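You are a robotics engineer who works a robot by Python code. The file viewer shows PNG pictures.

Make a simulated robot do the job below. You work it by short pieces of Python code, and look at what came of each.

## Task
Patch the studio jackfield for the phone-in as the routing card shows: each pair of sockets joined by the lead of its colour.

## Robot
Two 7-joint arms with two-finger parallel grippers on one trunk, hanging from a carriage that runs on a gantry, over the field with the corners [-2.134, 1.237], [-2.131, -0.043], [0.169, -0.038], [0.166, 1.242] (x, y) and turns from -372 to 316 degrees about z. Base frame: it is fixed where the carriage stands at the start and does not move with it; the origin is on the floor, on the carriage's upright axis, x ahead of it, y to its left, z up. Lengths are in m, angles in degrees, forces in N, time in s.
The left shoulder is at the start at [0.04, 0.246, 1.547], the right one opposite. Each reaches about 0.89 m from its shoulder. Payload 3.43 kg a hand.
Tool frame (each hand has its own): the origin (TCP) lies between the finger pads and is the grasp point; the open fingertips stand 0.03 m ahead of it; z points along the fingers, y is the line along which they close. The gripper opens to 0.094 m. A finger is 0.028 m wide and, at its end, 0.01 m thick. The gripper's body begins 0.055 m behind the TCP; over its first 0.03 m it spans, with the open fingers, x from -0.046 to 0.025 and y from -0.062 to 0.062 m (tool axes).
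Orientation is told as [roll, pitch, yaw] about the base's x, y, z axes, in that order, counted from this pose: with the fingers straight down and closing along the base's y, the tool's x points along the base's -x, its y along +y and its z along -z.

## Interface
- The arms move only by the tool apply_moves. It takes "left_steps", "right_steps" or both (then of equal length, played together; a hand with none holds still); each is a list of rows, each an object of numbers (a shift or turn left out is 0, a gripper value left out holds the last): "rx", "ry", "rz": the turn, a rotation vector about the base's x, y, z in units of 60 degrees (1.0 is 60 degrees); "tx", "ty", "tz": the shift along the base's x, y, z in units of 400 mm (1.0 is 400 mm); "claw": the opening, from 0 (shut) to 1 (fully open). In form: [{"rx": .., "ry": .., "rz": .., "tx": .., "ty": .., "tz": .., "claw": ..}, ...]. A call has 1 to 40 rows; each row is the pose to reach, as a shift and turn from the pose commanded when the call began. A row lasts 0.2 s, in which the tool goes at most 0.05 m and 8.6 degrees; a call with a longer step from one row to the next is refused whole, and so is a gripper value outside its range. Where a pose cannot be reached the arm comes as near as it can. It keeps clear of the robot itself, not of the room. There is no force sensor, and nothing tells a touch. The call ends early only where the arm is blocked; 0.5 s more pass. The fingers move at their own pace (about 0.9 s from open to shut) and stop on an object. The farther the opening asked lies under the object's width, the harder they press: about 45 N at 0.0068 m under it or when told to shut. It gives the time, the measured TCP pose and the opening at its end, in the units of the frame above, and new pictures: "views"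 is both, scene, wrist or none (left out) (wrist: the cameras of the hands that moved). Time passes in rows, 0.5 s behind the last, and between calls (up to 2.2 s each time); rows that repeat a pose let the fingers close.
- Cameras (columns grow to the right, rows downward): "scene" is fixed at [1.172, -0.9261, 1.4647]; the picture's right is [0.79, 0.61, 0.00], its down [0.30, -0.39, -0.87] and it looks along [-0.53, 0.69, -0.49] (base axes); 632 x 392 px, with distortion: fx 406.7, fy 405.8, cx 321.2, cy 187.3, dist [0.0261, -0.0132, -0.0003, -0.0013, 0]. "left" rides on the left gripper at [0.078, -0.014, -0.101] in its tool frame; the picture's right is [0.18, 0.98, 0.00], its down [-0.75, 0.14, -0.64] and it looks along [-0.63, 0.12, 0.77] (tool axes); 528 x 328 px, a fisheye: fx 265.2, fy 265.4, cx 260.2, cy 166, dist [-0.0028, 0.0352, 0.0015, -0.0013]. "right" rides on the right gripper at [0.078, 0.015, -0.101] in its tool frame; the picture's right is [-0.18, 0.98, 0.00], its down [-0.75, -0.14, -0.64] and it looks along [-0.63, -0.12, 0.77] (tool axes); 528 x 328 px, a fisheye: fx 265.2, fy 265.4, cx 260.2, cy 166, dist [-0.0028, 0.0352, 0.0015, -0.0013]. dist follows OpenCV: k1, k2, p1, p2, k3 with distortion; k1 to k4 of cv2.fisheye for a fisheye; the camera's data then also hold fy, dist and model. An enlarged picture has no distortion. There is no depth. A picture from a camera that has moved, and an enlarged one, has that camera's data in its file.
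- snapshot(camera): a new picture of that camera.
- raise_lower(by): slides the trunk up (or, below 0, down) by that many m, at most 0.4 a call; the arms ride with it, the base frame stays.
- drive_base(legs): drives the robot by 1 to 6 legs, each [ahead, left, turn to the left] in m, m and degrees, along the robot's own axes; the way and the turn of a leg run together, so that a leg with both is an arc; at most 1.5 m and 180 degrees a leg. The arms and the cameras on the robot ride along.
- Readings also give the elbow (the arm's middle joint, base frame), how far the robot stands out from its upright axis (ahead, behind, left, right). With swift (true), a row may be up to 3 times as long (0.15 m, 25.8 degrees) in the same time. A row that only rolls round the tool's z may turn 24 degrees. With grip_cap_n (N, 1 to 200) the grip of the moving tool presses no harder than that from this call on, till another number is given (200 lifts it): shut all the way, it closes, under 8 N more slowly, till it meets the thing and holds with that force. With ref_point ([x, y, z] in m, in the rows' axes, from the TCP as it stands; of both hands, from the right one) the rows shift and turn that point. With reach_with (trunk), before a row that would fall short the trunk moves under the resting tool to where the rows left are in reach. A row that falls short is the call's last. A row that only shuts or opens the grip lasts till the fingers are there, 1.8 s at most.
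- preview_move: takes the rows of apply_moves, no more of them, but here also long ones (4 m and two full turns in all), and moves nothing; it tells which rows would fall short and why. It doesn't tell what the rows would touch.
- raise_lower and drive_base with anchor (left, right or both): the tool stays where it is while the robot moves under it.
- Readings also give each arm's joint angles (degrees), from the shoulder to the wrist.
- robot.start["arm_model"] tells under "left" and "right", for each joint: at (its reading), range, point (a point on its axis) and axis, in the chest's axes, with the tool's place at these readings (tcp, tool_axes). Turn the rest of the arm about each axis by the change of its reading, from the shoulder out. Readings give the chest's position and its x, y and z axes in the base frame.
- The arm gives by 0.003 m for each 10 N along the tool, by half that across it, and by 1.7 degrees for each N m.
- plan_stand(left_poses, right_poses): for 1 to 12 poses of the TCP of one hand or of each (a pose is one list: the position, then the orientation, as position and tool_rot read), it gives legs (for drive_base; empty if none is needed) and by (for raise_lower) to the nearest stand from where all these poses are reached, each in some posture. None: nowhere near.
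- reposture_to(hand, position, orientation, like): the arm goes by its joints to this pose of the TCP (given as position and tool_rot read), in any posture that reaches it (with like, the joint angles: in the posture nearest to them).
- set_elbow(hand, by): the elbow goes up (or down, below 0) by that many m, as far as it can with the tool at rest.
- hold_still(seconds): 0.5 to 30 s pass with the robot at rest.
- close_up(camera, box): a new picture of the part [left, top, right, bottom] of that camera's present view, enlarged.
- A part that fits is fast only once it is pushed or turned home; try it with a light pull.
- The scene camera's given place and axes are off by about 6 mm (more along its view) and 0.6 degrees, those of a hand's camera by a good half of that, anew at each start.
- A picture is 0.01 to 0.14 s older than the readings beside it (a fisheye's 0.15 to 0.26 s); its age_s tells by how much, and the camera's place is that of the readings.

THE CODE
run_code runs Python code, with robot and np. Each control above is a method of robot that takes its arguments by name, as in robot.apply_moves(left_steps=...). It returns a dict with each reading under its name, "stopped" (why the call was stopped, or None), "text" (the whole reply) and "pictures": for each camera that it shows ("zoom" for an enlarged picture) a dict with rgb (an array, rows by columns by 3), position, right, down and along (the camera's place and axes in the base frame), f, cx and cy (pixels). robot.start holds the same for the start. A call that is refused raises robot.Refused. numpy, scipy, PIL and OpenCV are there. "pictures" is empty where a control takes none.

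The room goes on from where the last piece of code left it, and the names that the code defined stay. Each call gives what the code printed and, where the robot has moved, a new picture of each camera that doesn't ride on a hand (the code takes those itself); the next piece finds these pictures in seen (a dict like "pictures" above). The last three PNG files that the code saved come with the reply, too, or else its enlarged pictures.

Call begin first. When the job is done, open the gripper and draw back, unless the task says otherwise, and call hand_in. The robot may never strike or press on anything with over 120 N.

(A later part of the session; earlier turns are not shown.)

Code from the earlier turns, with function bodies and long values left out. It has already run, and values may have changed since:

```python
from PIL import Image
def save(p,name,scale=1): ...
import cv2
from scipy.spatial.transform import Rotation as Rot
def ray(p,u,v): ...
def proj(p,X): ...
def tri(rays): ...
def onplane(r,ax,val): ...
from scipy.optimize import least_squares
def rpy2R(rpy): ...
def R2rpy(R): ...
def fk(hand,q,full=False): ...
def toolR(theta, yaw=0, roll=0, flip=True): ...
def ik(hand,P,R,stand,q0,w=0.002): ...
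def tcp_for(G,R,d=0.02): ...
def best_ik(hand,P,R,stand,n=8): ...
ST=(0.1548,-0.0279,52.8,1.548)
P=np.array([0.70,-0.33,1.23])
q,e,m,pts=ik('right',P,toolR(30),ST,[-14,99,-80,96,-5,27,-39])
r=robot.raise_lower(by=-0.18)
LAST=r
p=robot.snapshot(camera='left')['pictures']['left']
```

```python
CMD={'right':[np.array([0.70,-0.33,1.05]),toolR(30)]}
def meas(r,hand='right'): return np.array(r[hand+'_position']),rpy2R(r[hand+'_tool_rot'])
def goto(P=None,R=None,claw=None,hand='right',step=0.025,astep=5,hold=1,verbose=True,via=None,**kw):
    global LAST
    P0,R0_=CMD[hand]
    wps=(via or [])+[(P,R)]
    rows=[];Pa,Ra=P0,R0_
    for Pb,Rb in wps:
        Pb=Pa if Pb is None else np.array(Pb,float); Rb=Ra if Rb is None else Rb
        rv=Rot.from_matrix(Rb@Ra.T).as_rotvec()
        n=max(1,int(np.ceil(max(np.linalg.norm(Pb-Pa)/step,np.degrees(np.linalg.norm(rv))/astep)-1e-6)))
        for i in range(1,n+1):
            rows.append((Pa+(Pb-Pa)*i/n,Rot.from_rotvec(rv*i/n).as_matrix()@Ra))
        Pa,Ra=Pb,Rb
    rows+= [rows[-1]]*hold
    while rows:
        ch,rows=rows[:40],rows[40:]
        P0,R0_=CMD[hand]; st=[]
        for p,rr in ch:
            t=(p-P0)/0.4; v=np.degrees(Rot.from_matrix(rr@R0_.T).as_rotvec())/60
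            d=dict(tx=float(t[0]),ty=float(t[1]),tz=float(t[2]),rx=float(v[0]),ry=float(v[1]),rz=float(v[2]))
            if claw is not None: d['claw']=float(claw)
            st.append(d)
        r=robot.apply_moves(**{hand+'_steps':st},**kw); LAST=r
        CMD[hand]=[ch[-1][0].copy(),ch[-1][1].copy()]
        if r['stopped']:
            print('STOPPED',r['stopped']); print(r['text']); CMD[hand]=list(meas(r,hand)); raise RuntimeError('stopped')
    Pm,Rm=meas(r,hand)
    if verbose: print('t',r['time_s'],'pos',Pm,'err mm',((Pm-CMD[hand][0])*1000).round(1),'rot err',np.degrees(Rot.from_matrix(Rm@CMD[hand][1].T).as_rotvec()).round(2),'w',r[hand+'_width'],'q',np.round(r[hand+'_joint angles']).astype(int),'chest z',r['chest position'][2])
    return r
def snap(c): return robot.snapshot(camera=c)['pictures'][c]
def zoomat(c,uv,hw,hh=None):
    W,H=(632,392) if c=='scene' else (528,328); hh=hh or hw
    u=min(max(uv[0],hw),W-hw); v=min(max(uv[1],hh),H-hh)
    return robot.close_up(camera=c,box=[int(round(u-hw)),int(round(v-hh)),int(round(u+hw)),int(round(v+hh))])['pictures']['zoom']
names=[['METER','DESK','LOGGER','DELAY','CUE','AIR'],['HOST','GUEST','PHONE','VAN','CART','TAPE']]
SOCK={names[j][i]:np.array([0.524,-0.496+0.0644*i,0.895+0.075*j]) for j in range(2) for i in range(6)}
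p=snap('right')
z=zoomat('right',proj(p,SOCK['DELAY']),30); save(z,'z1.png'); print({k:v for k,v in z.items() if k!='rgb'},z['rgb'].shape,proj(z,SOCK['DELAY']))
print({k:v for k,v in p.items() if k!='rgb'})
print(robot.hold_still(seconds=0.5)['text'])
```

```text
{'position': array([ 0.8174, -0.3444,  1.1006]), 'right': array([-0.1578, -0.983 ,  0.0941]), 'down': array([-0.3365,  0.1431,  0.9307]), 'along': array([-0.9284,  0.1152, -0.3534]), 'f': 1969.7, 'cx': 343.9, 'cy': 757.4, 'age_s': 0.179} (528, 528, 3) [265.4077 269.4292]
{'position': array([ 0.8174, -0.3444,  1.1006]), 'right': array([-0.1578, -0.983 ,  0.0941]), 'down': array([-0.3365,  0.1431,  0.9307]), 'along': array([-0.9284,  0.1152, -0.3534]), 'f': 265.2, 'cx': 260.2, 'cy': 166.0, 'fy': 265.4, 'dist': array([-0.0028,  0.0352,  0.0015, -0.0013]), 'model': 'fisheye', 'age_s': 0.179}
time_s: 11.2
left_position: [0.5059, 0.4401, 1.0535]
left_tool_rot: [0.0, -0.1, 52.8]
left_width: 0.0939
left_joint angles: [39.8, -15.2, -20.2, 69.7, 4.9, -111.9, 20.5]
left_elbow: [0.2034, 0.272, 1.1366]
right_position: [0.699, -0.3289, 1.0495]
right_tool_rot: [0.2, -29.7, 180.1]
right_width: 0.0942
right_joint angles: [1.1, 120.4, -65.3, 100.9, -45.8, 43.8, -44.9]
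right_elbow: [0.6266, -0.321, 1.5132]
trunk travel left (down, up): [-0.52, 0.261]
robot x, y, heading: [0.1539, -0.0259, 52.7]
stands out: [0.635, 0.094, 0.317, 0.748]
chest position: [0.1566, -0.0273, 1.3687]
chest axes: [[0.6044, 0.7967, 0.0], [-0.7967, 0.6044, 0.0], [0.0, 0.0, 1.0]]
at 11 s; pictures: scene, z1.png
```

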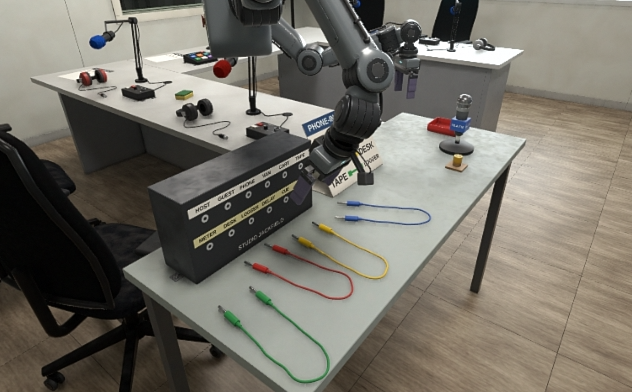

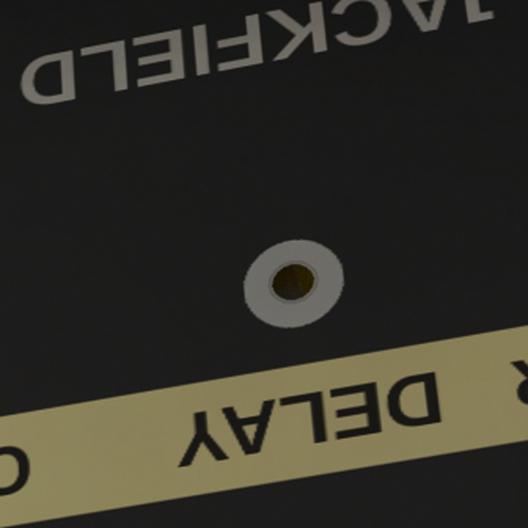

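```python
def rectify(z,C,e1,e2,half1,half2=None,res=0.0001):
    half2=half2 or half1
    n1=int(round(2*half1/res)); n2=int(round(2*half2/res))
    a=(np.arange(n1)-(n1-1)/2)*res; b=(np.arange(n2)-(n2-1)/2)*res
    A,B=np.meshgrid(a,b); X=np.array(C)+A[...,None]*np.array(e1)+B[...,None]*np.array(e2)-z['position']
    d=X@z['along']; u=z['cx']+z['f']*(X@z['right'])/d; v=z['cy']+z.get('fy',z['f'])*(X@z['down'])/d
    im=cv2.remap(z['rgb'],u.astype(np.float32),v.astype(np.float32),cv2.INTER_LINEAR)
    back=lambda x,y: np.array(C)+(x-(n1-1)/2)*res*np.array(e1)+(y-(n2-1)/2)*res*np.array(e2)
    return im,back
def find_ring(z,C):
    im,back=rectify(z,C,[0,1,0],[0,0,-1],0.02)
    g=cv2.GaussianBlur(im[...,2].astype(np.float32),(0,0),1.2)
    bg=np.median(g); hi=np.percentile(g[100:300,100:300],90)
    if hi-bg<15: return None
    m=(g>(bg+hi)/2).astype(np.uint8)
    cs,_=cv2.findContours(m,cv2.RETR_EXTERNAL,cv2.CHAIN_APPROX_NONE)
    for c in cs:
        if len(c)<300: continue
        (x,y),(a,b),an=cv2.fitEllipse(c)
        if 155<a<200 and 155<b<200 and abs(a-b)<14:
            pts=c[:,0,:].astype(float); ca,sa=np.cos(np.radians(an)),np.sin(np.radians(an))
            d=pts-[x,y]; rr=np.hypot((d[:,0]*ca+d[:,1]*sa)/(a/2),(-d[:,0]*sa+d[:,1]*ca)/(b/2))
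            if rr.std()<0.012: return back(x,y),(a+b)/20
    return None
OBS=[]
def survey(c,tag,keys=None):
    p=snap(c); out={}
    for k in keys or SOCK:
        uv=proj(p,SOCK[k]); W,H=(632,392) if c=='scene' else (528,328)
        if not(15<uv[0]<W-15 and 15<uv[1]<H-15): continue
        dist=np.linalg.norm(SOCK[k]-p['position'])
        z=zoomat(c,uv,max(20,p['f']*0.028/dist))
        f=find_ring(z,SOCK[k])
        if f is None: continue
        d=f[0]-z['position']; Rc=np.array([z['right'],z['down'],z['along']]).T
        OBS.append(dict(cam=c,tag=tag,k=k,dc=Rc.T@d/np.linalg.norm(d),o=np.array(z['position']),Rc=Rc))
        out[k]=((f[0]-SOCK[k])*1000).round(1)[1:].tolist()+[round(f[1],1)]
    print(tag,out)
survey('right','a')
goto([0.68,-0.22,0.95],toolR(30)); survey('right','b')
goto([0.64,-0.10,1.0],toolR(20,yaw=25)); survey('right','c'); survey('scene','s1')
```

```text
a {'METER': [-2.1, 3.3, 18.0], 'LOGGER': [-3.6, 3.9, 17.9], 'DELAY': [-4.7, 4.2, 17.9], 'CUE': [-6.0, 4.5, 17.8], 'HOST': [-2.1, 2.7, 18.0], 'PHONE': [-3.6, 3.1, 17.9], 'VAN': [-4.6, 3.2, 17.9], 'CART': [-5.9, 3.4, 17.8]}
t 13.2 pos [ 0.6805 -0.22    0.9494] err mm [ 0.5 -0.  -0.6] rot err [ 0.09 -0.1   0.25] w 0.0942 q [ -3 101 -48 101 -55  28 -35] chest z 1.3687
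b {'METER': [-1.0, 1.0, 18.1], 'DESK': [-1.1, 1.7, 18.1], 'CUE': [-2.8, 3.6, 17.9], 'AIR': [-3.9, 4.2, 17.9], 'HOST': [-2.1, 0.8, 18.2], 'GUEST': [-2.1, 1.3, 18.1]}
t 14.8 pos [ 0.6392 -0.0986  1.0005] err mm [-0.8  1.4  0.5] rot err [0.09 0.04 0.27] w 0.0942 q [  4  88 -25 120 -84   4 -33] chest z 1.3687
c {'METER': [-8.8, 1.9, 18.5], 'DESK': [-7.3, 2.1, 18.4], 'AIR': [-5.4, 3.2, 18.0], 'HOST': [-9.2, 2.5, 18.5], 'GUEST': [-7.6, 2.5, 18.4]}
s1 {'METER': [0.6, -1.0, 18.3], 'DESK': [0.6, -1.0, 18.2], 'LOGGER': [0.6, -1.0, 18.2], 'DELAY': [0.5, -1.0, 18.2], 'CUE': [0.4, -1.0, 18.2], 'AIR': [0.4, -1.0, 18.2], 'HOST': [0.4, -0.3, 18.2], 'GUEST': [0.1, -0.1, 18.2], 'PHONE': [0.2, -0.3, 18.2], 'VAN': [0.1, -0.3, 18.2], 'CART': [0.1, -0.3, 18.2], 'TAPE': [-0.1, -0.2, 18.2]}
at 15 s; pictures: scene, 083_zoom.png, 084_zoom.png, 085_zoom.png
```

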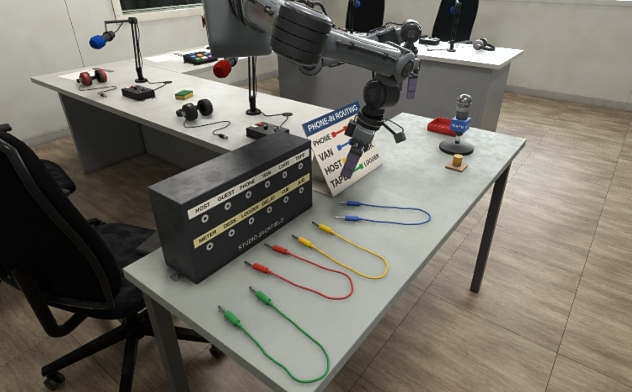

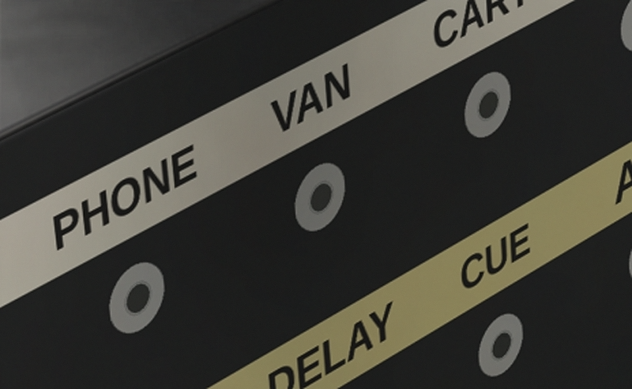

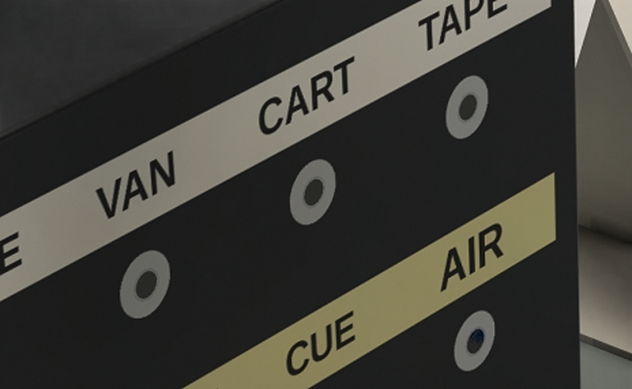

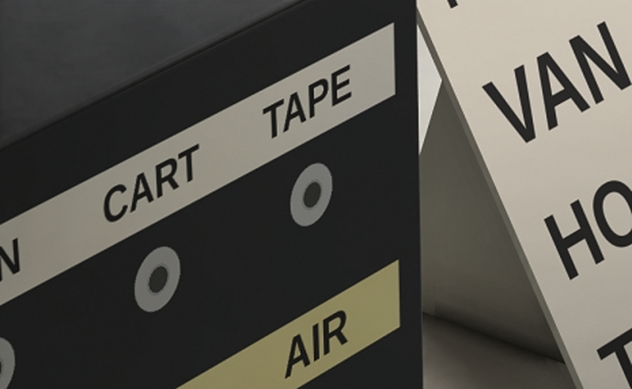

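```python
goto([0.66,-0.25,0.98],toolR(15,yaw=10,roll=-15)); survey('right','d')
goto([0.62,-0.335,0.93],toolR(30)); survey('right','e')
goto([0.66,-0.40,0.98],toolR(20,yaw=-20,roll=15)); survey('right','f')
goto([0.64,-0.50,0.98],toolR(30,yaw=-25)); survey('right','g')
goto([0.60,-0.40,1.0],toolR(30)); survey('right','h')
goto([0.60,-0.27,1.0],toolR(30,roll=10)); survey('right','i')
goto([0.68,-0.335,0.94],toolR(38,roll=0)); survey('right','j')
save(snap('right'),'right.png',2)
```

```text
t 16.7 pos [ 0.6603 -0.2512  0.9795] err mm [ 0.3 -1.2 -0.5] rot err [ 0.2  -0.06  0.12] w 0.0942 q [ -2 111 -50 121 -55   2 -26] chest z 1.3687
d {'METER': [-5.8, 1.4, 18.3], 'LOGGER': [-5.1, 1.5, 18.2], 'DELAY': [-5.2, 1.6, 18.1], 'CUE': [-5.5, 1.7, 18.1], 'HOST': [-5.6, 1.8, 18.3]}
t 18.3 pos [ 0.6203 -0.336   0.9302] err mm [ 0.3 -1.   0.2] rot err [ 0.17  0.2  -0.1 ] w 0.0942 q [ -3 108 -74 104 -31  29 -38] chest z 1.3687
e {'METER': [-1.4, 1.1, 18.1], 'LOGGER': [-2.1, 1.4, 18.0], 'DELAY': [-2.8, 1.6, 17.9], 'HOST': [-1.4, 1.1, 18.2]}
t 20.0 pos [ 0.6599 -0.3988  0.9805] err mm [-0.1  1.2  0.5] rot err [0.22 0.16 0.16] w 0.0942 q [  14  116 -108   97    8   42  -24] chest z 1.3687
f {'METER': [0.4, 2.9, 17.9], 'LOGGER': [-1.8, 3.5, 17.8], 'DELAY': [-3.4, 3.7, 17.8], 'CUE': [-5.2, 3.9, 17.7], 'HOST': [0.5, 2.3, 18.0]}
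t 21.4 pos [ 0.6397 -0.4988  0.9807] err mm [-0.3  1.2  0.7] rot err [ 0.12  0.05 -0.05] w 0.0942 q [   8  108 -111   81    1   56  -21] chest z 1.3687
g {'METER': [-0.9, 2.5, 17.9], 'DESK': [-2.2, 2.7, 17.8], 'LOGGER': [-3.7, 2.9, 17.8]}
t 22.9 pos [ 0.5993 -0.3993  1.002 ] err mm [-0.7  0.7  2. ] rot err [-0.  -0.2 -0.2] w 0.0942 q [ -8 120 -84 110 -16  35 -41] chest z 1.3685
h {'METER': [-1.0, 3.3, 18.0], 'DESK': [-1.8, 3.6, 17.9], 'LOGGER': [-2.8, 3.8, 17.9], 'DELAY': [-4.0, 4.0, 17.8], 'CUE': [-5.4, 4.2, 17.8], 'AIR': [-7.0, 4.4, 17.8], 'GUEST': [-1.8, 2.8, 17.9], 'PHONE': [-2.7, 2.9, 17.9], 'CART': [-5.2, 3.1, 17.8], 'TAPE': [-6.7, 3.2, 17.8]}
t 24.6 pos [ 0.5998 -0.2673  0.9985] err mm [-0.2  2.7 -1.5] rot err [-0.16 -0.22  0.18] w 0.0942 q [ -4 121 -72 119 -19  33 -34] chest z 1.3685
i {'METER': [-2.1, 0.9, 18.2], 'DESK': [-2.0, 1.3, 18.1], 'LOGGER': [-2.1, 1.6, 18.1], 'DELAY': [-2.5, 2.0, 18.0], 'CUE': [-3.2, 2.3, 18.0], 'AIR': [-4.1, 2.7, 17.9], 'GUEST': [-2.0, 1.3, 18.1], 'VAN': [-2.6, 1.7, 18.0], 'CART': [-3.2, 1.9, 18.0]}
t 26.2 pos [ 0.6784 -0.3332  0.9393] err mm [-1.6  1.8 -0.7] rot err [0.32 0.   0.05] w 0.0942 q [-25 103 -47  86 -46  45 -48] chest z 1.3685
j {'METER': [-0.2, 3.4, 18.0], 'LOGGER': [-1.7, 3.5, 17.9], 'DELAY': [-2.7, 3.6, 17.9], 'CUE': [-4.0, 3.6, 17.8]}
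at 26 s; pictures: scene, right.png
```

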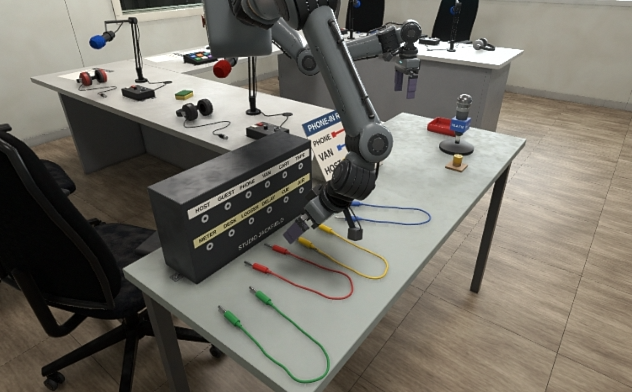

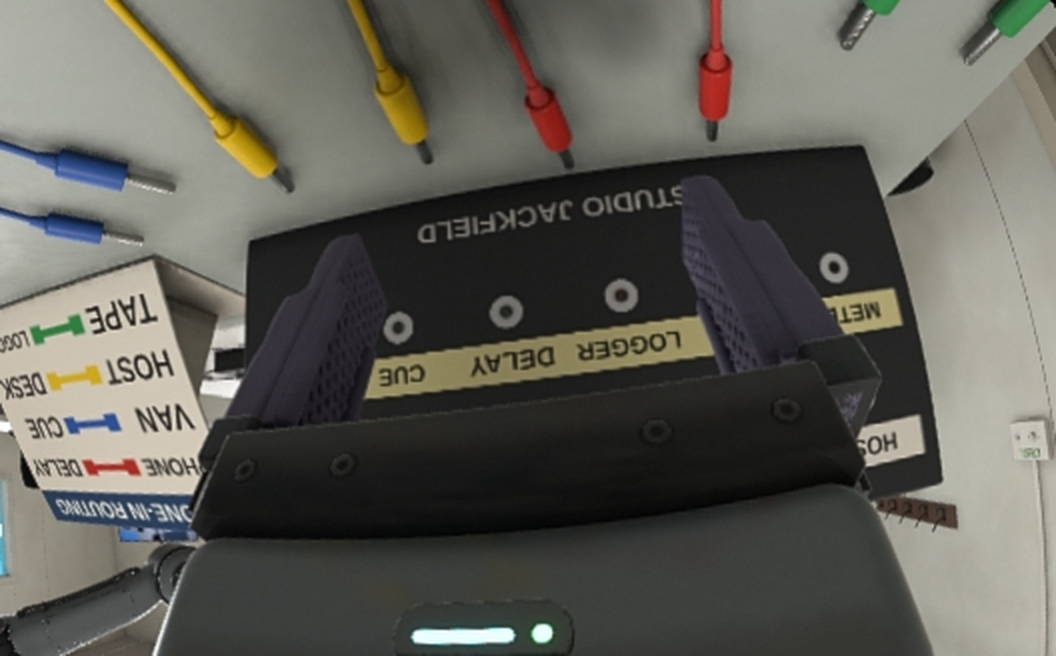

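```python
IJ={names[j][i]:(i,j) for j in range(2) for i in range(6)}
def sockpos(g,k):
    i,j=IJ[k]; return np.array([g[0],g[1],g[2]])+(i-2.5)*g[4]*np.array([-np.sin(g[3]),np.cos(g[3]),0])+[0,0,j*g[5]]
def solve_cal():
    tags=sorted({o['tag'] for o in OBS if o['cam']=='right'})
    def f(x):
        g=x[:6]; res=[]
        for o in OBS:
            c=x[6:12] if o['cam']=='right' else x[12:18]
            O=o['o']+o['Rc']@c[:3]; Rc=o['Rc']@Rot.from_rotvec(c[3:]).as_matrix()
            if o['cam']=='right':
                n=x[18+6*tags.index(o['tag']):][:6]
                Rn=Rot.from_rotvec(n[3:]).as_matrix(); tc=O+o['Rc']@np.array([0,-0.008,0.128])
                O=tc+Rn@(O-tc)+n[:3]; Rc=Rn@Rc
            d=Rc.T@(sockpos(g,o['k'])-O); d/=np.linalg.norm(d)
            res+=list((d-o['dc'])/(0.0003 if o['cam']=='right' else 0.0001))
        res+=list(x[6:9]/0.003)+list(x[9:12]/0.006)+list(x[12:15]/0.007)+list(x[15:18]/0.01)
        for i in range(len(tags)): res+=list(x[18+6*i:21+6*i]/0.0009)+list(x[21+6*i:24+6*i]/0.0026)
        return np.array(res)
    x0=np.r_[0.524,-0.335,0.895,0,0.0644,0.075,np.zeros(12+6*len(tags))]
    s=least_squares(f,x0,x_scale=1e-3)
    sd=np.sqrt(np.diag(np.linalg.inv(s.jac.T@s.jac)))
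    print('grid',s.x[:6],sd[:6]);print('hand',s.x[6:12],sd[6:12]);print('scene',s.x[12:18],sd[12:18]); print('rms',np.sqrt(np.mean(s.fun[:3*len(OBS)]**2)))
    print((s.x[18:].reshape(-1,6)*[1000,1000,1000,57.3,57.3,57.3]).round(2))
    return s.x
XC=solve_cal()
```

```text
grid [ 0.5249 -0.3355  0.8996  0.0012  0.0638  0.0747] [0.0012 0.0011 0.0017 0.0026 0.0002 0.0002]
hand [-0.0009  0.0022 -0.0026  0.0022 -0.0059  0.0018] [0.0014 0.0017 0.0015 0.0012 0.0024 0.0013]
scene [ 0.0021  0.001   0.0052  0.0039 -0.003   0.0035] [0.0028 0.0018 0.0033 0.0009 0.0024 0.0015]
rms 0.2015474437939422
[[ 0.85  0.75  0.02  0.04  0.02 -0.03]
 [ 0.12 -0.76 -0.17 -0.4  -0.18 -0.05]
 [ 0.11  0.04 -0.74  0.07 -0.12 -0.14]
 [-0.73  0.59  0.35  0.08  0.11 -0.05]
 [-0.59 -0.25  0.95  0.03  0.07 -0.01]
 [ 0.96 -0.54 -0.39  0.04 -0.04 -0.03]
 [-0.07  0.18  0.65  0.13  0.04  0.03]
 [-0.06  0.42 -0.39  0.02 -0.    0.13]
 [-0.99  0.3  -0.07 -0.03  0.04  0.06]
 [ 0.42 -0.8  -0.16  0.11 -0.02  0.03]]
at 26 s; pictures: none, as the robot has not moved
```

```python
G=XC[:6].copy()
SOCK={k:sockpos(G,k) for k in IJ}
for k in SOCK: print(k,SOCK[k])
def corr(p,cam):
    c=XC[6:12] if cam=='right' else XC[12:18] if cam=='scene' else np.zeros(6)
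    q=dict(p); Rc=np.array([p['right'],p['down'],p['along']]).T
    q['position']=np.array(p['position'])+Rc@c[:3]; Rc=Rc@Rot.from_rotvec(c[3:]).as_matrix()
    q['right'],q['down'],q['along']=Rc.T
    return q
def csnap(c): return corr(snap(c),c)
def czoom(c,X,rad,p=None):
    p=p or csnap(c); dist=np.linalg.norm(np.array(X)-p['position'])
    return corr(zoomat(c,proj(p,X),max(12,min(160,p['f']*rad/dist))),c)
def topview(z,C,h1,h2,res=0.0002,grid=0.01):
    # picture: right = +y, down = +x
    im,back=rectify(z,C,[0,1,0],[1,0,0],h1,h2,res); im=np.ascontiguousarray(im)
    H,W=im.shape[:2]
    for y in np.arange(np.ceil((C[1]-h1)/grid),np.floor((C[1]+h1)/grid)+1)*grid:
        u=int(round((y-C[1])/res+(W-1)/2)); cv2.line(im,(u,0),(u,6),(255,0,255),1); cv2.putText(im,'%d'%round(y*1000),(u-14,18),0,0.33,(255,0,255),1)
        for x in np.arange(np.ceil((C[0]-h2)/grid),np.floor((C[0]+h2)/grid)+1)*grid:
            v=int(round((x-C[0])/res+(H-1)/2)); cv2.circle(im,(u,v),1,(255,0,255),-1)
    for x in np.arange(np.ceil((C[0]-h2)/grid),np.floor((C[0]+h2)/grid)+1)*grid:
        v=int(round((x-C[0])/res+(H-1)/2)); cv2.putText(im,'%d'%round(x*1000),(0,v+4),0,0.33,(255,0,255),1)
    return im
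goto([0.62,-0.40,1.0],toolR(10))
ims=[]
C=np.array([0.60,-0.43,0.831])
for c in ('right','scene'):
    z=czoom(c,C,0.06); ims.append(topview(z,C,0.04,0.06,res=0.00015))
Image.fromarray(np.hstack(ims)).save('top.png')
save(snap('right'),'right.png',2)
```

```text
METER [ 0.5251 -0.495   0.8996]
DESK [ 0.5251 -0.4312  0.8996]
LOGGER [ 0.525  -0.3674  0.8996]
DELAY [ 0.5249 -0.3036  0.8996]
CUE [ 0.5248 -0.2397  0.8996]
AIR [ 0.5247 -0.1759  0.8996]
HOST [ 0.5251 -0.495   0.9743]
GUEST [ 0.5251 -0.4312  0.9743]
PHONE [ 0.525  -0.3674  0.9743]
VAN [ 0.5249 -0.3036  0.9743]
CART [ 0.5248 -0.2397  0.9743]
TAPE [ 0.5247 -0.1759  0.9743]
t 28.2 pos [ 0.6193 -0.3987  0.9999] err mm [-0.7  1.3 -0.1] rot err [-0.1   0.   -0.08] w 0.0942 q [ -3 126 -94 118  -1  16 -40] chest z 1.3685
at 28 s; pictures: scene, top.png, right.png
```

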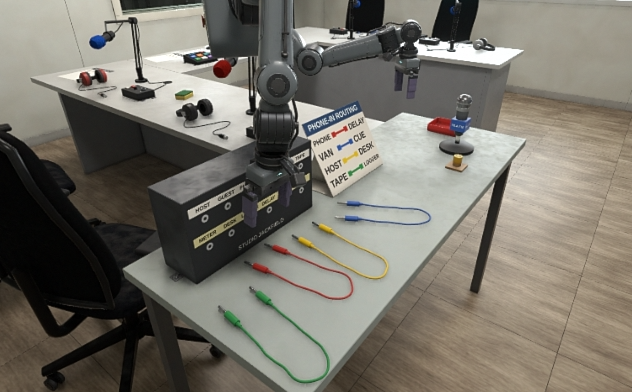

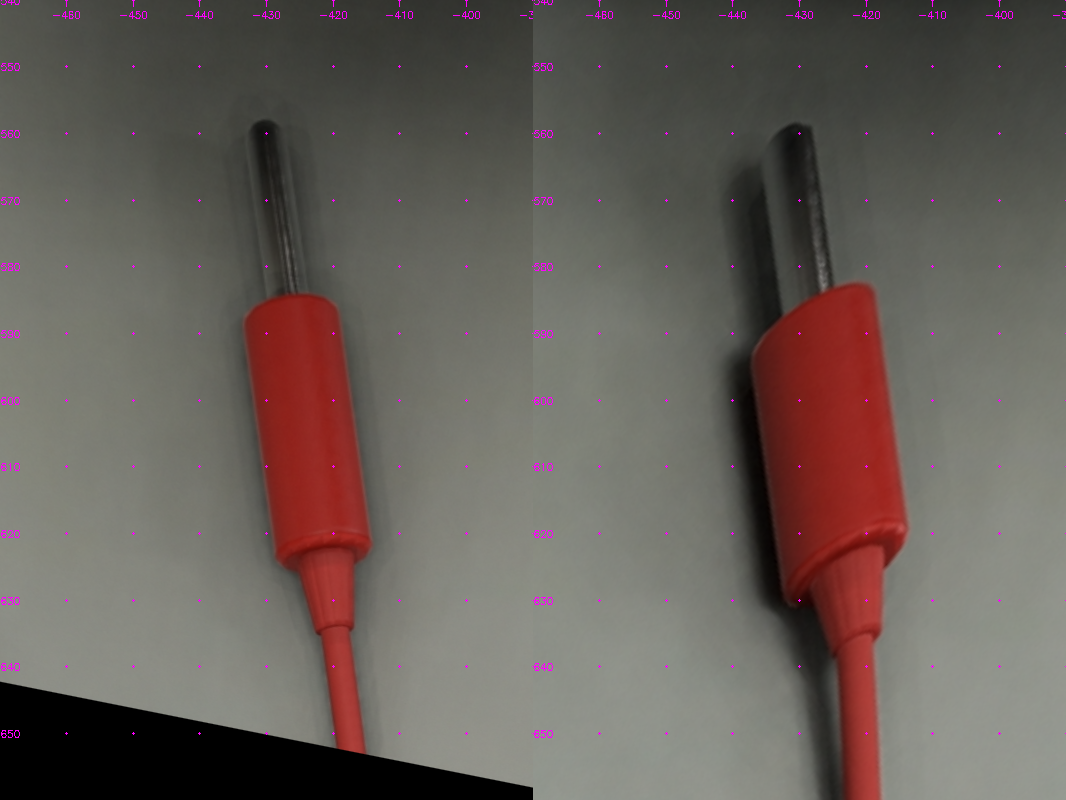

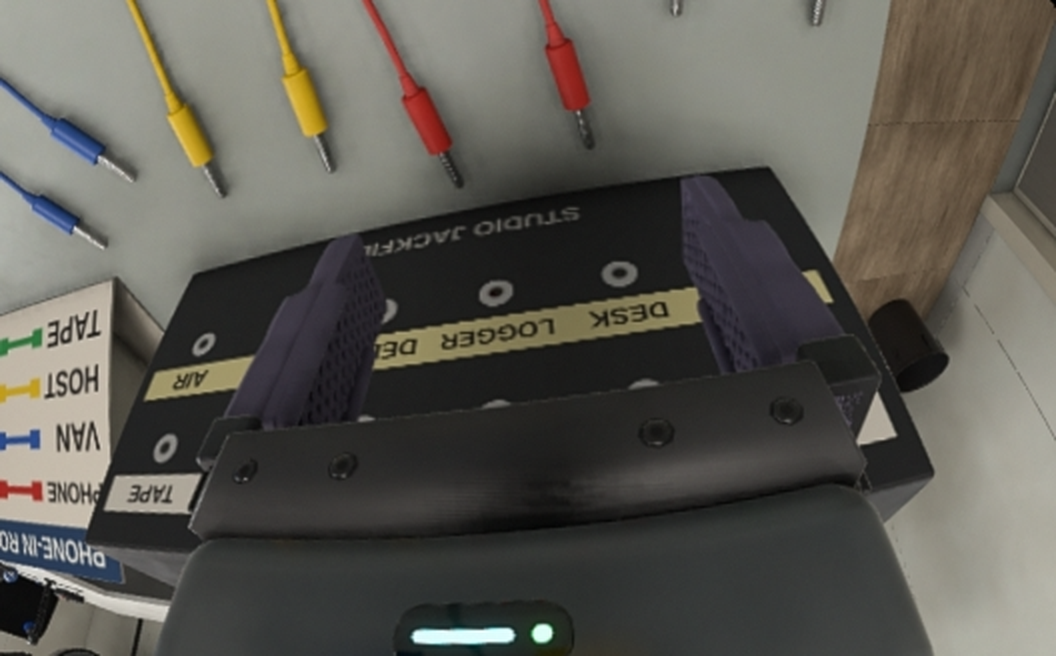

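```python
ZT=0.8248; ZP=ZT+0.007; TH=28
goto([0.66,-0.30,0.93],toolR(TH),claw=0.34,hold=4)
P,R=meas(LAST)
def sideview(z,C,h1,h2,res=0.00015):
    # picture: right=+x, down=-z
    return rectify(z,C,[1,0,0],[0,0,-1],h1,h2,res)
def draw(z,pts,col=(255,0,255),closed=True,s=1):
    uv=np.array([proj(z,p) for p in pts])
    cv2.polylines(z['im'],[np.round(((uv+0.5)*s-0.5)*16).astype(np.int32)],closed,col,1,cv2.LINE_AA,4)
def prep(z,s=1): z['im']=cv2.resize(z['rgb'],None,fx=s,fy=s,interpolation=cv2.INTER_CUBIC); return z
w=LAST['right_width']
for c,rad in (('scene',0.07),('right',0.04)):
    z=prep(czoom(c,P+R[:,2]*0.005,rad),2)
    for sg in (1,-1):
        draw(z,[P+R@np.array(v) for v in [(-.014,sg*w/2,0.03),(.014,sg*w/2,0.03),(.014,sg*(w/2+.01),0.03),(-.014,sg*(w/2+.01),0.03)]],s=2)
    Image.fromarray(z['im']).save(c+'.png')
```

```text
t 30.3 pos [ 0.6612 -0.3012  0.9307] err mm [ 1.2 -1.2  0.7] rot err [ 0.09 -0.1   0.15] w 0.0317 q [-11 107 -60 101 -33  30 -36] chest z 1.3685
at 30 s; pictures: scene, scene.png, right.png
```

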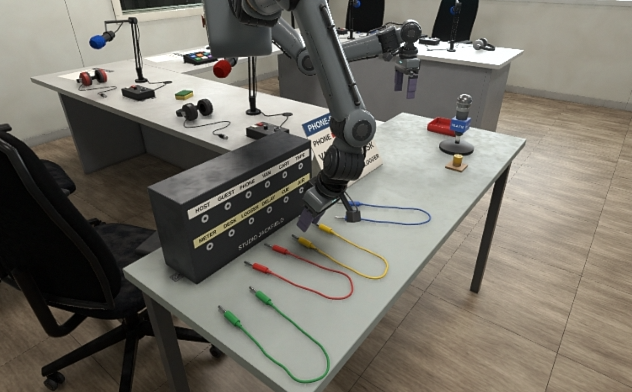

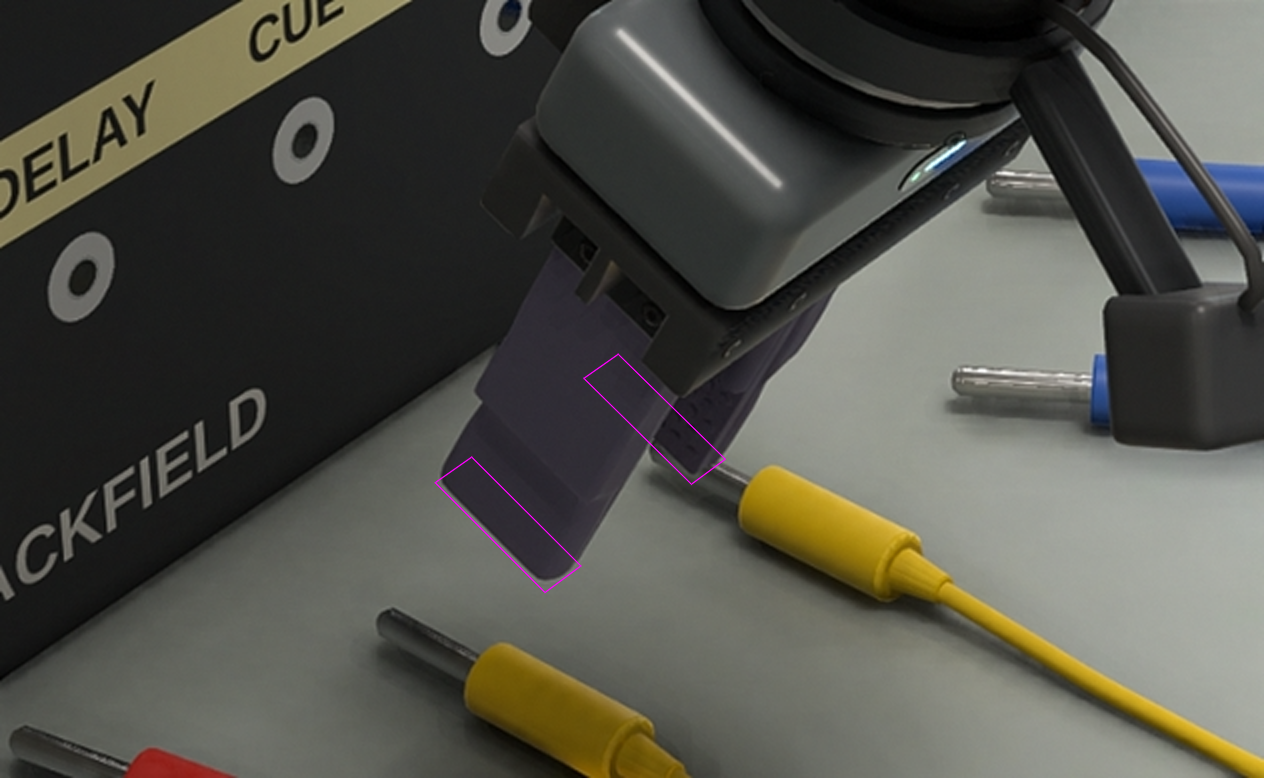

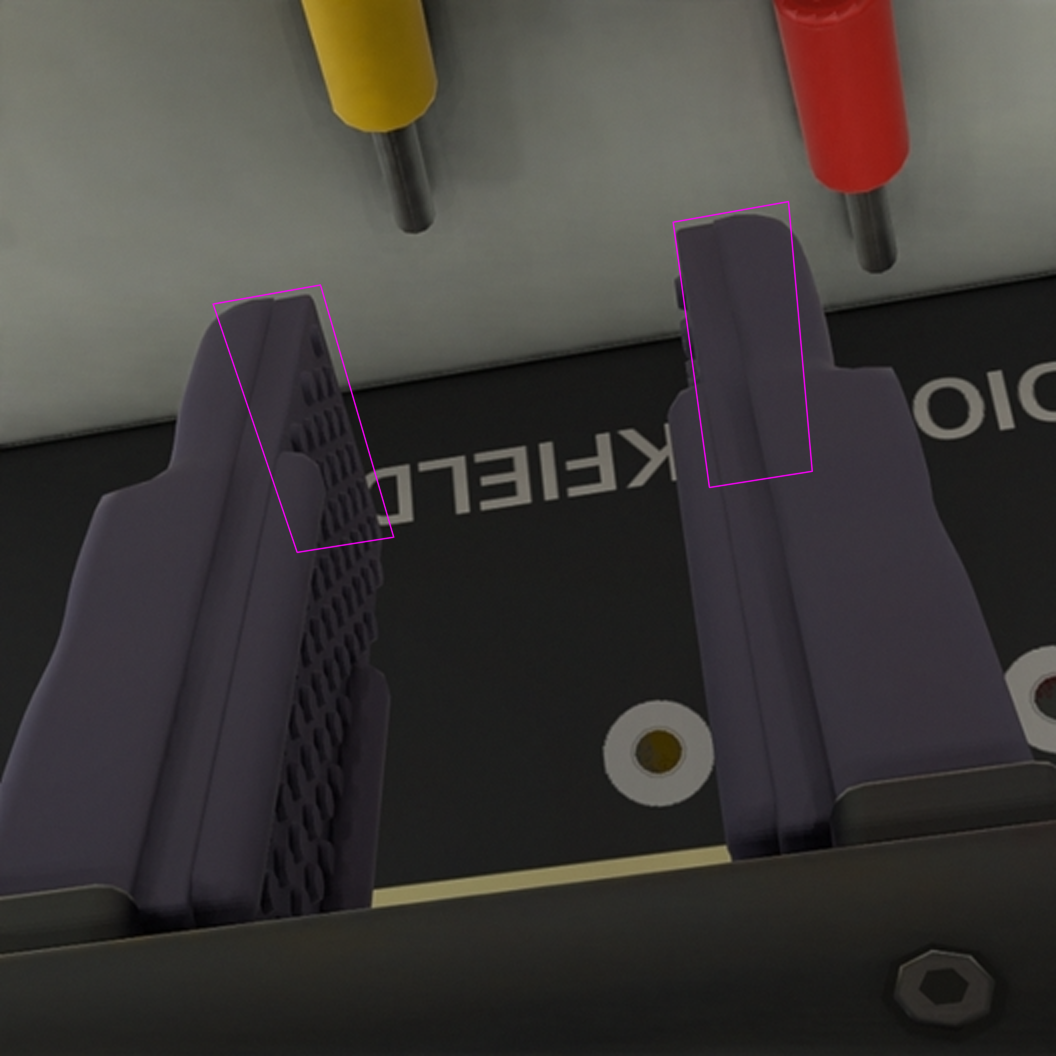

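```python
def cmask(rgb,col):
    h=cv2.cvtColor(rgb,cv2.COLOR_RGB2HSV); H,S,V=[h[...,i].astype(int) for i in range(3)]
    if col=='r': m=((H<8)|(H>170))&(S>120)&(V>25)
    if col=='y': m=(H>15)&(H<35)&(S>150)&(V>35)
    if col=='g': m=(H>50)&(H<85)&(S>100)&(V>20)
    if col=='b': m=(H>100)&(H<120)&(S>120)&(V>25)
    return m.astype(np.uint8)
def circ(C,a,r,n=32):
    a=np.array(a)/np.linalg.norm(a); e1=np.cross(a,[0,0,1.]); e1/=np.linalg.norm(e1); e2=np.cross(a,e1)
    t=np.linspace(0,2*np.pi,n,endpoint=False); return np.array(C)+r*(np.cos(t)[:,None]*e1+np.sin(t)[:,None]*e2)
def pproj(z,X):
    X=np.atleast_2d(X)-z['position']; d=X@z['along']
    return np.c_[z['cx']+z['f']*(X@z['right'])/d,z['cy']+z.get('fy',z['f'])*(X@z['down'])/d]
BL,BR,PL,PR=0.036,0.007,0.030,0.00315
def axis_of(yaw,pitch=0):
    y,p=np.radians(yaw),np.radians(pitch); return np.array([-np.cos(y)*np.cos(p),-np.sin(y)*np.cos(p),np.sin(p)])
def drawplug(z,F,a,s=1,col=(255,0,255)):
    for X in (np.r_[circ(F,a,BR),circ(F-a*BL,a,BR)],np.r_[circ(F,a,PR),circ(F+a*(PL-0.002),a,PR),circ(F+a*PL,a,PR*0.6)]):
        uv=(pproj(z,X)+0.5)*s-0.5; h=cv2.convexHull(uv.astype(np.float32))
        cv2.polylines(z['im'],[np.round(h*16).astype(np.int32)],True,col,1,cv2.LINE_AA,4)
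def silh(z,F,a):
    # points along the two long sides and the two rims of the barrel's outline
    v=F-a*BL/2-z['position']; n=np.cross(a,v); n/=np.linalg.norm(n); m=np.cross(n,a)
    if m@v>0: m=-m
    pts=[F-a*t+sg*n*BR for t in np.linspace(0.002,BL-0.002,12) for sg in (1,-1)]
    fs=1 if a@v>0 else -1
    for t in np.radians([-60,-40,-20,0,20,40,60]): pts.append(F-a*0.0003+BR*0.97*(np.sin(t)*n+fs*np.cos(t)*m))
    for t in np.radians([-80,-70,70,80]): pts.append(F-a*(BL-0.0003)+BR*0.97*(np.sin(t)*n-fs*np.cos(t)*m))
    return np.array(pts)
from scipy.ndimage import map_coordinates
def sdf(m): return cv2.distanceTransform(1-m,cv2.DIST_L2,5)-cv2.distanceTransform(m,cv2.DIST_L2,5)
def locate(c,col,C,yaw0,name=None):
    C=np.array([C[0],C[1],ZP]); z=czoom(c,C,0.055)
    m=cv2.morphologyEx(cmask(z['rgb'],col),cv2.MORPH_CLOSE,np.ones((5,5),np.uint8))
    sc=np.linalg.norm(C-z['position'])/z['f']; k=int(0.0095/sc)|1
    mo=cv2.morphologyEx(m,cv2.MORPH_OPEN,cv2.getStructuringElement(cv2.MORPH_ELLIPSE,(k,k)))
    n,lab,stt,cen=cv2.connectedComponentsWithStats(mo)
    cs=[onplane(ray(z,*cc),2,ZP) for cc in cen[1:]]; C=min(cs,key=lambda q:np.linalg.norm(q-C))
    D=sdf(m)*sc*1000; best=None
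    for dy in (-20,0,20):
        def f(x):
            a=axis_of(x[2]); uv=pproj(z,silh(z,np.array([x[0]/1000,x[1]/1000,ZP])+a*BL/2,a))
            return map_coordinates(D,[uv[:,1],uv[:,0]],order=1,mode='nearest')
        s=least_squares(f,[C[0]*1000,C[1]*1000,yaw0+dy],loss='soft_l1',f_scale=0.3,diff_step=None)
        if best is None or s.cost<best.cost: best=s
    x=best.x; a=axis_of(x[2]); F=np.array([x[0]/1000,x[1]/1000,ZP])+a*BL/2
    prep(z); drawplug(z,F,a)
    if name: Image.fromarray(z['im']).save(name)
    print(c,col,'centre',x[:2].round(1),'yaw',x[2].round(1),'front',F,'res',np.abs(best.fun).mean().round(2))
    return F,x[2]
goto([0.66,-0.30,0.95],toolR(15))
F1=locate('scene','y',(0.627,-0.284),0,'z1.png')
F2=locate('right','y',(0.627,-0.284),0,'z2.png')
for col,C,y in (('g',(0.672,-0.57),-5),('g',(0.68,-0.49),-5),('r',(0.607,-0.425),8),('r',(0.597,-0.345),8),('y',(0.631,-0.204),0),('b',(0.655,-0.12),30),('b',(0.615,-0.05),30)): locate('scene',col,C,y)
```

```text
t 31.3 pos [ 0.6608 -0.3014  0.9502] err mm [ 0.8 -1.4  0.2] rot err [-0.29  0.1   0.08] w 0.0317 q [ -6 116 -70 113 -20  16 -30] chest z 1.3685
scene y centre [ 627.  -286.8] yaw -3.8 front [ 0.6091 -0.2856  0.8318] res 0.25
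right y centre [ 629.1 -283.8] yaw -3.7 front [ 0.6111 -0.2826  0.8318] res 0.39
scene g centre [ 670.2 -568.7] yaw -6.9 front [ 0.6523 -0.5665  0.8318] res 0.26
scene g centre [ 679.6 -490.2] yaw -7.0 front [ 0.6617 -0.488   0.8318] res 0.26
scene r centre [ 607.3 -426.3] yaw 8.4 front [ 0.5895 -0.429   0.8318] res 0.48
scene r centre [ 596.2 -348. ] yaw 7.4 front [ 0.5783 -0.3503  0.8318] res 0.46
scene y centre [ 632.1 -208. ] yaw -4.5 front [ 0.6142 -0.2065  0.8318] res 0.36
scene b centre [ 660.6 -124.7] yaw 30.4 front [ 0.6451 -0.1338  0.8318] res 0.41
scene b centre [620.5 -56.5] yaw 30.0 front [ 0.605  -0.0655  0.8318] res 0.38
at 31 s; pictures: scene, z1.png, z2.png
```

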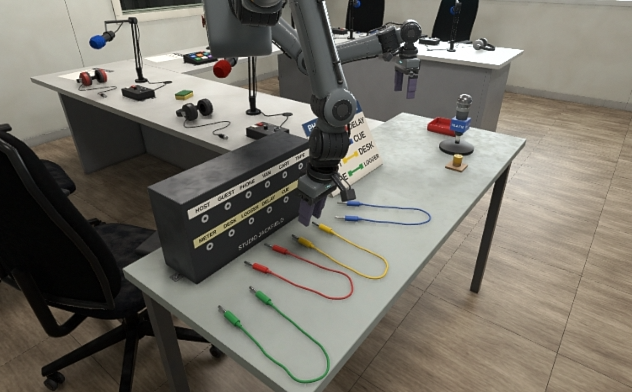

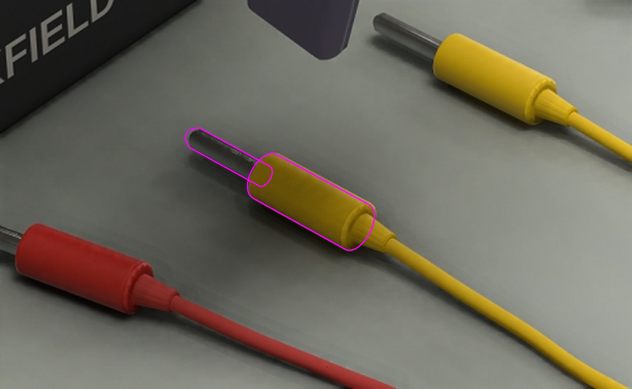

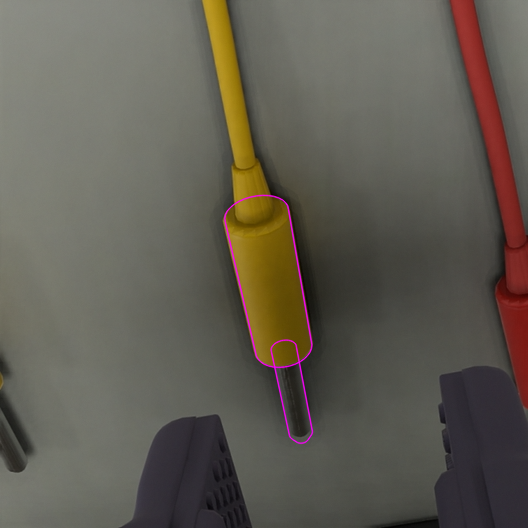

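```python
def pnp(c='right',keys=None,verbose=True):
    # returns a function that corrects pictures taken at the present pose, by the rings seen
    p=csnap(c); obs=[]
    W,H=(632,392) if c=='scene' else (528,328)
    for k in keys or SOCK:
        uv=proj(p,SOCK[k])
        if not(15<uv[0]<W-15 and 15<uv[1]<H-15): continue
        z=czoom(c,SOCK[k],0.028,p); f=find_ring(z,SOCK[k])
        if f is None: continue
        d=f[0]-z['position']; obs.append((k,d/np.linalg.norm(d)))
    O=np.array(p['position']); Rc=np.array([p['right'],p['down'],p['along']]).T; tc=O+Rc@np.array([0,-0.008,0.128])
    def f(x):
        Rn=Rot.from_rotvec(x[3:]).as_matrix(); O2=tc+Rn@(O-tc)+x[:3]; res=[]
        for k,d in obs:
            e=SOCK[k]-O2; res+=list((e/np.linalg.norm(e)-Rn@d)/0.0002)
        return np.r_[res,x[:3]/0.001,x[3:]/0.003]
    s=least_squares(f,np.zeros(6),x_scale=1e-3); x=s.x; Rn=Rot.from_rotvec(x[3:]).as_matrix()
    if verbose: print('pnp',[k for k,_ in obs],(x[:3]*1000).round(2),np.degrees(x[3:]).round(2),'rms',np.sqrt(np.mean(s.fun[:-6]**2)).round(2) if obs else None)
    def fix(z):
        q=dict(z); q['position']=tc+Rn@(z['position']-tc)+x[:3]
        for n in ('right','down','along'): q[n]=Rn@z[n]
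        return q
    fix.pose=lambda P,R:(tc+Rn@(P-tc)+x[:3],Rn@R)
    return fix
goto([0.62,-0.30,0.95],toolR(22))
fx=pnp()
ims=[]
for c,y in (('right',-0.32),('right',-0.45),('scene',-0.45)):
    C=np.array([0.525,y,0.825]); z=czoom(c,C,0.03)
    if c=='right': z=fx(z)
    im,back=rectify(z,C,[0,1,0],[0,0,-1],0.015,0.015)
    g=im.astype(float).mean(2).mean(1); i=np.argmax(np.diff(cv2.GaussianBlur(g[:,None],(0,0),2)[:,0]))
    print(c,y,back(150,i+.5)); ims.append(im)
Image.fromarray(np.hstack(ims)).save('z1.png')
```

```text
t 32.0 pos [ 0.6198 -0.3018  0.9498] err mm [-0.2 -1.8 -0.2] rot err [ 0.  -0.1  0. ] w 0.0317 q [ -7 115 -71 115 -22  19 -31] chest z 1.3685
pnp ['METER', 'DESK', 'LOGGER', 'DELAY', 'AIR', 'HOST', 'GUEST'] [ 4.06  0.61 -0.66] [ 0.13 -0.39 -0.04] rms 0.31
right -0.32 [ 0.525  -0.32    0.8209]
right -0.45 [ 0.525  -0.45    0.8206]
scene -0.45 [ 0.525  -0.45    0.8205]
at 32 s; pictures: scene, z1.png
```

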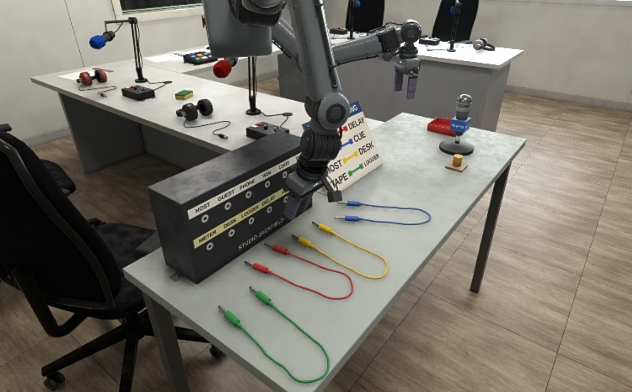

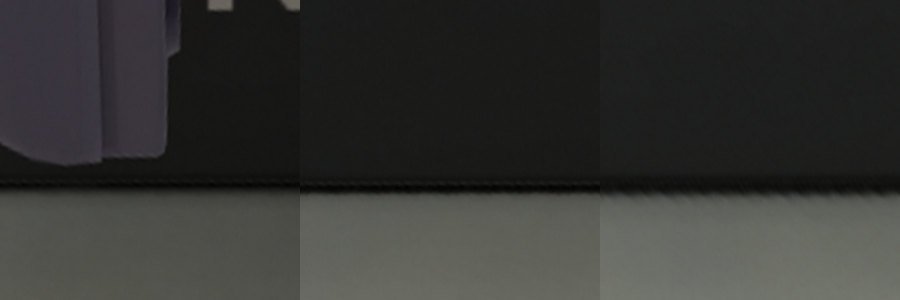

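```python
def stereo(col,F,yaw,fx,cams=('scene','right'),name=None):
    a=axis_of(yaw); C=F-a*BL/2; V=[]
    for c in cams:
        z=czoom(c,C,0.05)
        if c=='right': z=fx(z)
        m=cv2.morphologyEx(cmask(z['rgb'],col),cv2.MORPH_CLOSE,np.ones((5,5),np.uint8))
        V.append((z,sdf(m)*np.linalg.norm(C-z['position'])/z['f']*1000))
    def f(x):
        global BR
        BR=x[4]/1000; a=axis_of(x[3]); res=[]
        for z,D in V:
            uv=pproj(z,silh(z,x[:3]/1000+a*BL/2,a)); res+=list(map_coordinates(D,[uv[:,1],uv[:,0]],order=1,mode='nearest'))
        return res
    s=least_squares(f,np.r_[C*1000,yaw,7.],loss='soft_l1',f_scale=0.3); f(s.x); print(col,s.x.round(2),np.abs(s.fun).mean().round(2))
    return s.x
fx=pnp()
stereo('r',np.array([0.587,-0.426,0.829]),8,fx)
stereo('y',np.array([0.611,-0.203,0.829]),-4,fx)
goto([0.66,-0.33,0.95],toolR(15)); robot.hold_still(seconds=1)
fx=pnp()
stereo('r',np.array([0.587,-0.426,0.829]),8,fx)
stereo('y',np.array([0.607,-0.283,0.829]),-4,fx)
stereo('y',np.array([0.611,-0.203,0.829]),-4,fx)
save(snap('right'),'right.png')
```

```text
pnp ['METER', 'DESK', 'LOGGER', 'DELAY', 'AIR', 'HOST', 'GUEST'] [ 4.06  0.61 -0.66] [ 0.13 -0.39 -0.04] rms 0.31
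r [ 603.3  -422.62  826.91    8.01    7.52] 0.2
y [ 628.33 -202.79  827.27   -3.81    7.36] 0.22
t 33.1 pos [ 0.6599 -0.3298  0.951 ] err mm [-0.1  0.2  1. ] rot err [ 0.  -0.   0.1] w 0.0317 q [ -6 116 -75 111 -16  18 -33] chest z 1.3685
pnp ['METER', 'HOST'] [ 0.41  0.59 -0.4 ] [ 0.11 -0.02 -0.01] rms 0.1
r [ 603.39 -422.67  826.98    8.08    7.5 ] 0.19
y [ 623.28 -282.14  827.03   -3.68    7.36] 0.19
y [ 629.11 -203.38  827.79   -4.      7.42] 0.36
at 34 s; pictures: scene, right.png
```

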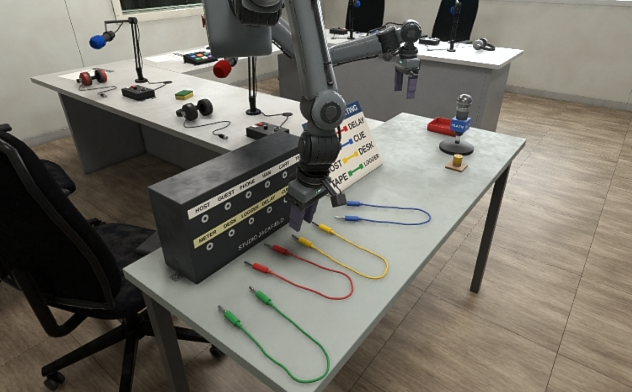

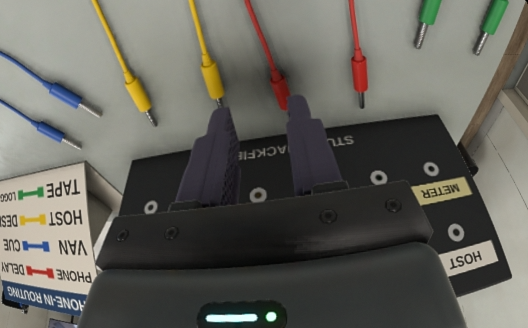

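```python
ZT=0.8197; ZP=0.827; BR=0.0074
goto([0.66,-0.30,0.95],toolR(15))
goto([0.62,-0.30,0.95],toolR(22))
fx=pnp()
r=robot.hold_still(seconds=0.5); print(r['time_s'],meas(r)[0])
fx=pnp()
r=robot.hold_still(seconds=1.0); print(r['time_s'],meas(r)[0])
fx=pnp()
save(snap('right'),'right.png')
```

```text
t 34.8 pos [ 0.6596 -0.2978  0.9492] err mm [-0.4  2.2 -0.8] rot err [-0.1  -0.    0.03] w 0.0317 q [ -6 116 -70 113 -20  16 -30] chest z 1.3685
t 35.7 pos [ 0.6191 -0.3001  0.9511] err mm [-0.9 -0.1  1.1] rot err [ 0.19 -0.1   0.03] w 0.0317 q [ -7 115 -70 115 -22  19 -31] chest z 1.3685
pnp ['METER', 'DESK', 'LOGGER', 'AIR', 'HOST', 'GUEST'] [0.09 0.46 0.34] [ 0.01 -0.09  0.11] rms 0.17
36.2 [ 0.6191 -0.3     0.951 ]
pnp ['METER', 'DESK', 'LOGGER', 'AIR', 'HOST', 'GUEST'] [ 0.38 -0.07  0.47] [-0.   -0.04  0.11] rms 0.16
37.2 [ 0.6191 -0.3     0.951 ]
pnp ['METER', 'DESK', 'LOGGER', 'AIR', 'HOST', 'GUEST'] [ 0.36 -0.06  0.51] [-0.   -0.04  0.11] rms 0.17
at 37 s; pictures: scene, right.png
```

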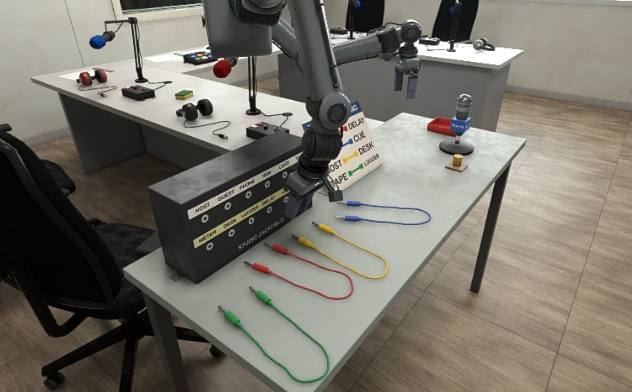

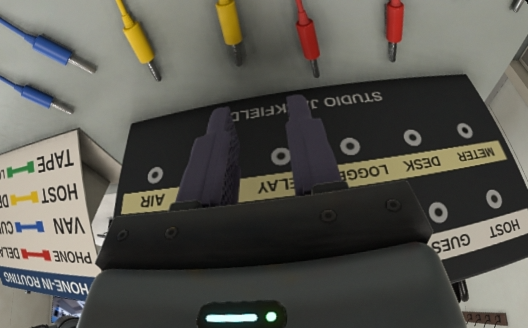

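```python
def go(*a,**k):
    global LAST
    goto(*a,**k); LAST=robot.hold_still(seconds=0.5); return LAST
OBS=[o for o in OBS if o['cam']=='scene']
import io,contextlib
poses=[([0.68,-0.22,0.97],toolR(30)),([0.66,-0.14,1.0],toolR(20,yaw=25)),([0.66,-0.25,0.98],toolR(15,yaw=10,roll=-15)),([0.60,-0.27,1.0],toolR(30,roll=10)),([0.60,-0.335,0.93],toolR(28)),([0.66,-0.40,0.98],toolR(20,yaw=-20,roll=15)),([0.64,-0.50,0.98],toolR(30,yaw=-25)),([0.59,-0.42,1.0],toolR(28)),([0.58,-0.40,0.92],toolR(28)),([0.68,-0.335,0.94],toolR(38)),([0.70,-0.33,1.05],toolR(28)),([0.59,-0.25,0.92],toolR(28))]
for i,(P,R) in enumerate(poses):
    go(P,R,verbose=False,claw=0.05)
    with contextlib.redirect_stdout(io.StringIO()): survey('right','v%02d'%i)
    print(i,((meas(LAST)[0]-P)*1000).round(1),sum(o['tag']=='v%02d'%i for o in OBS))
XC=solve_cal()
G=XC[:6].copy(); SOCK={k:sockpos(G,k) for k in IJ}
save(snap('right'),'right.png')
```

```text
0 [ 1.2 -1.1 -0.1] 6
1 [ 0.  -1.6 -0.1] 7
2 [ 0.3 -0.5  1.6] 5
3 [ 0.9  0.9 -0.5] 10
4 [-0.4  1.7 -1.3] 6
5 [ 1.5 -0.3  0.7] 5
6 [-1.8  1.  -1.6] 4
7 [0.  1.  0.7] 10
8 [ 1.4 -0.2 -0.2] 6
9 [ 1.3 -1.3 -1.9] 6
10 [ 0.4 -1.1  0.9] 9
11 [-1.1  0.5  1.2] 6
grid [ 0.5255 -0.3351  0.9008  0.002   0.0639  0.0748] [0.0011 0.0011 0.0016 0.0024 0.0002 0.0002]
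hand [-0.0014  0.0024 -0.0039  0.0014 -0.005   0.001 ] [0.0013 0.0016 0.0014 0.001  0.0022 0.0012]
scene [ 0.0035 -0.      0.0031  0.0041 -0.0035  0.0032] [0.0026 0.0018 0.003  0.0008 0.0022 0.0014]
rms 0.19776132613577932
[[ 0.83  0.15 -0.31 -0.03 -0.06  0.04]
 [-0.54 -0.82  0.29 -0.06  0.03 -0.33]
 [ 0.23 -0.02 -0.31 -0.01  0.01 -0.02]
 [ 0.08  0.11  0.27  0.   -0.04  0.1 ]
 [-0.38  0.1   0.31  0.07  0.01  0.02]
 [-0.43 -0.54  0.66  0.05  0.05 -0.01]
 [-0.78 -0.37 -0.29 -0.06  0.01  0.05]
 [ 0.85  0.24  0.07  0.03  0.03  0.04]
 [ 1.    0.47 -0.36  0.09 -0.07 -0.03]
 [ 0.35 -0.27 -0.32  0.04  0.    0.06]
 [-0.2   0.95  0.53 -0.02  0.   -0.  ]
 [-1.02 -0.05 -0.52 -0.02 -0.05  0.02]]
at 62 s; pictures: scene, right.png
```

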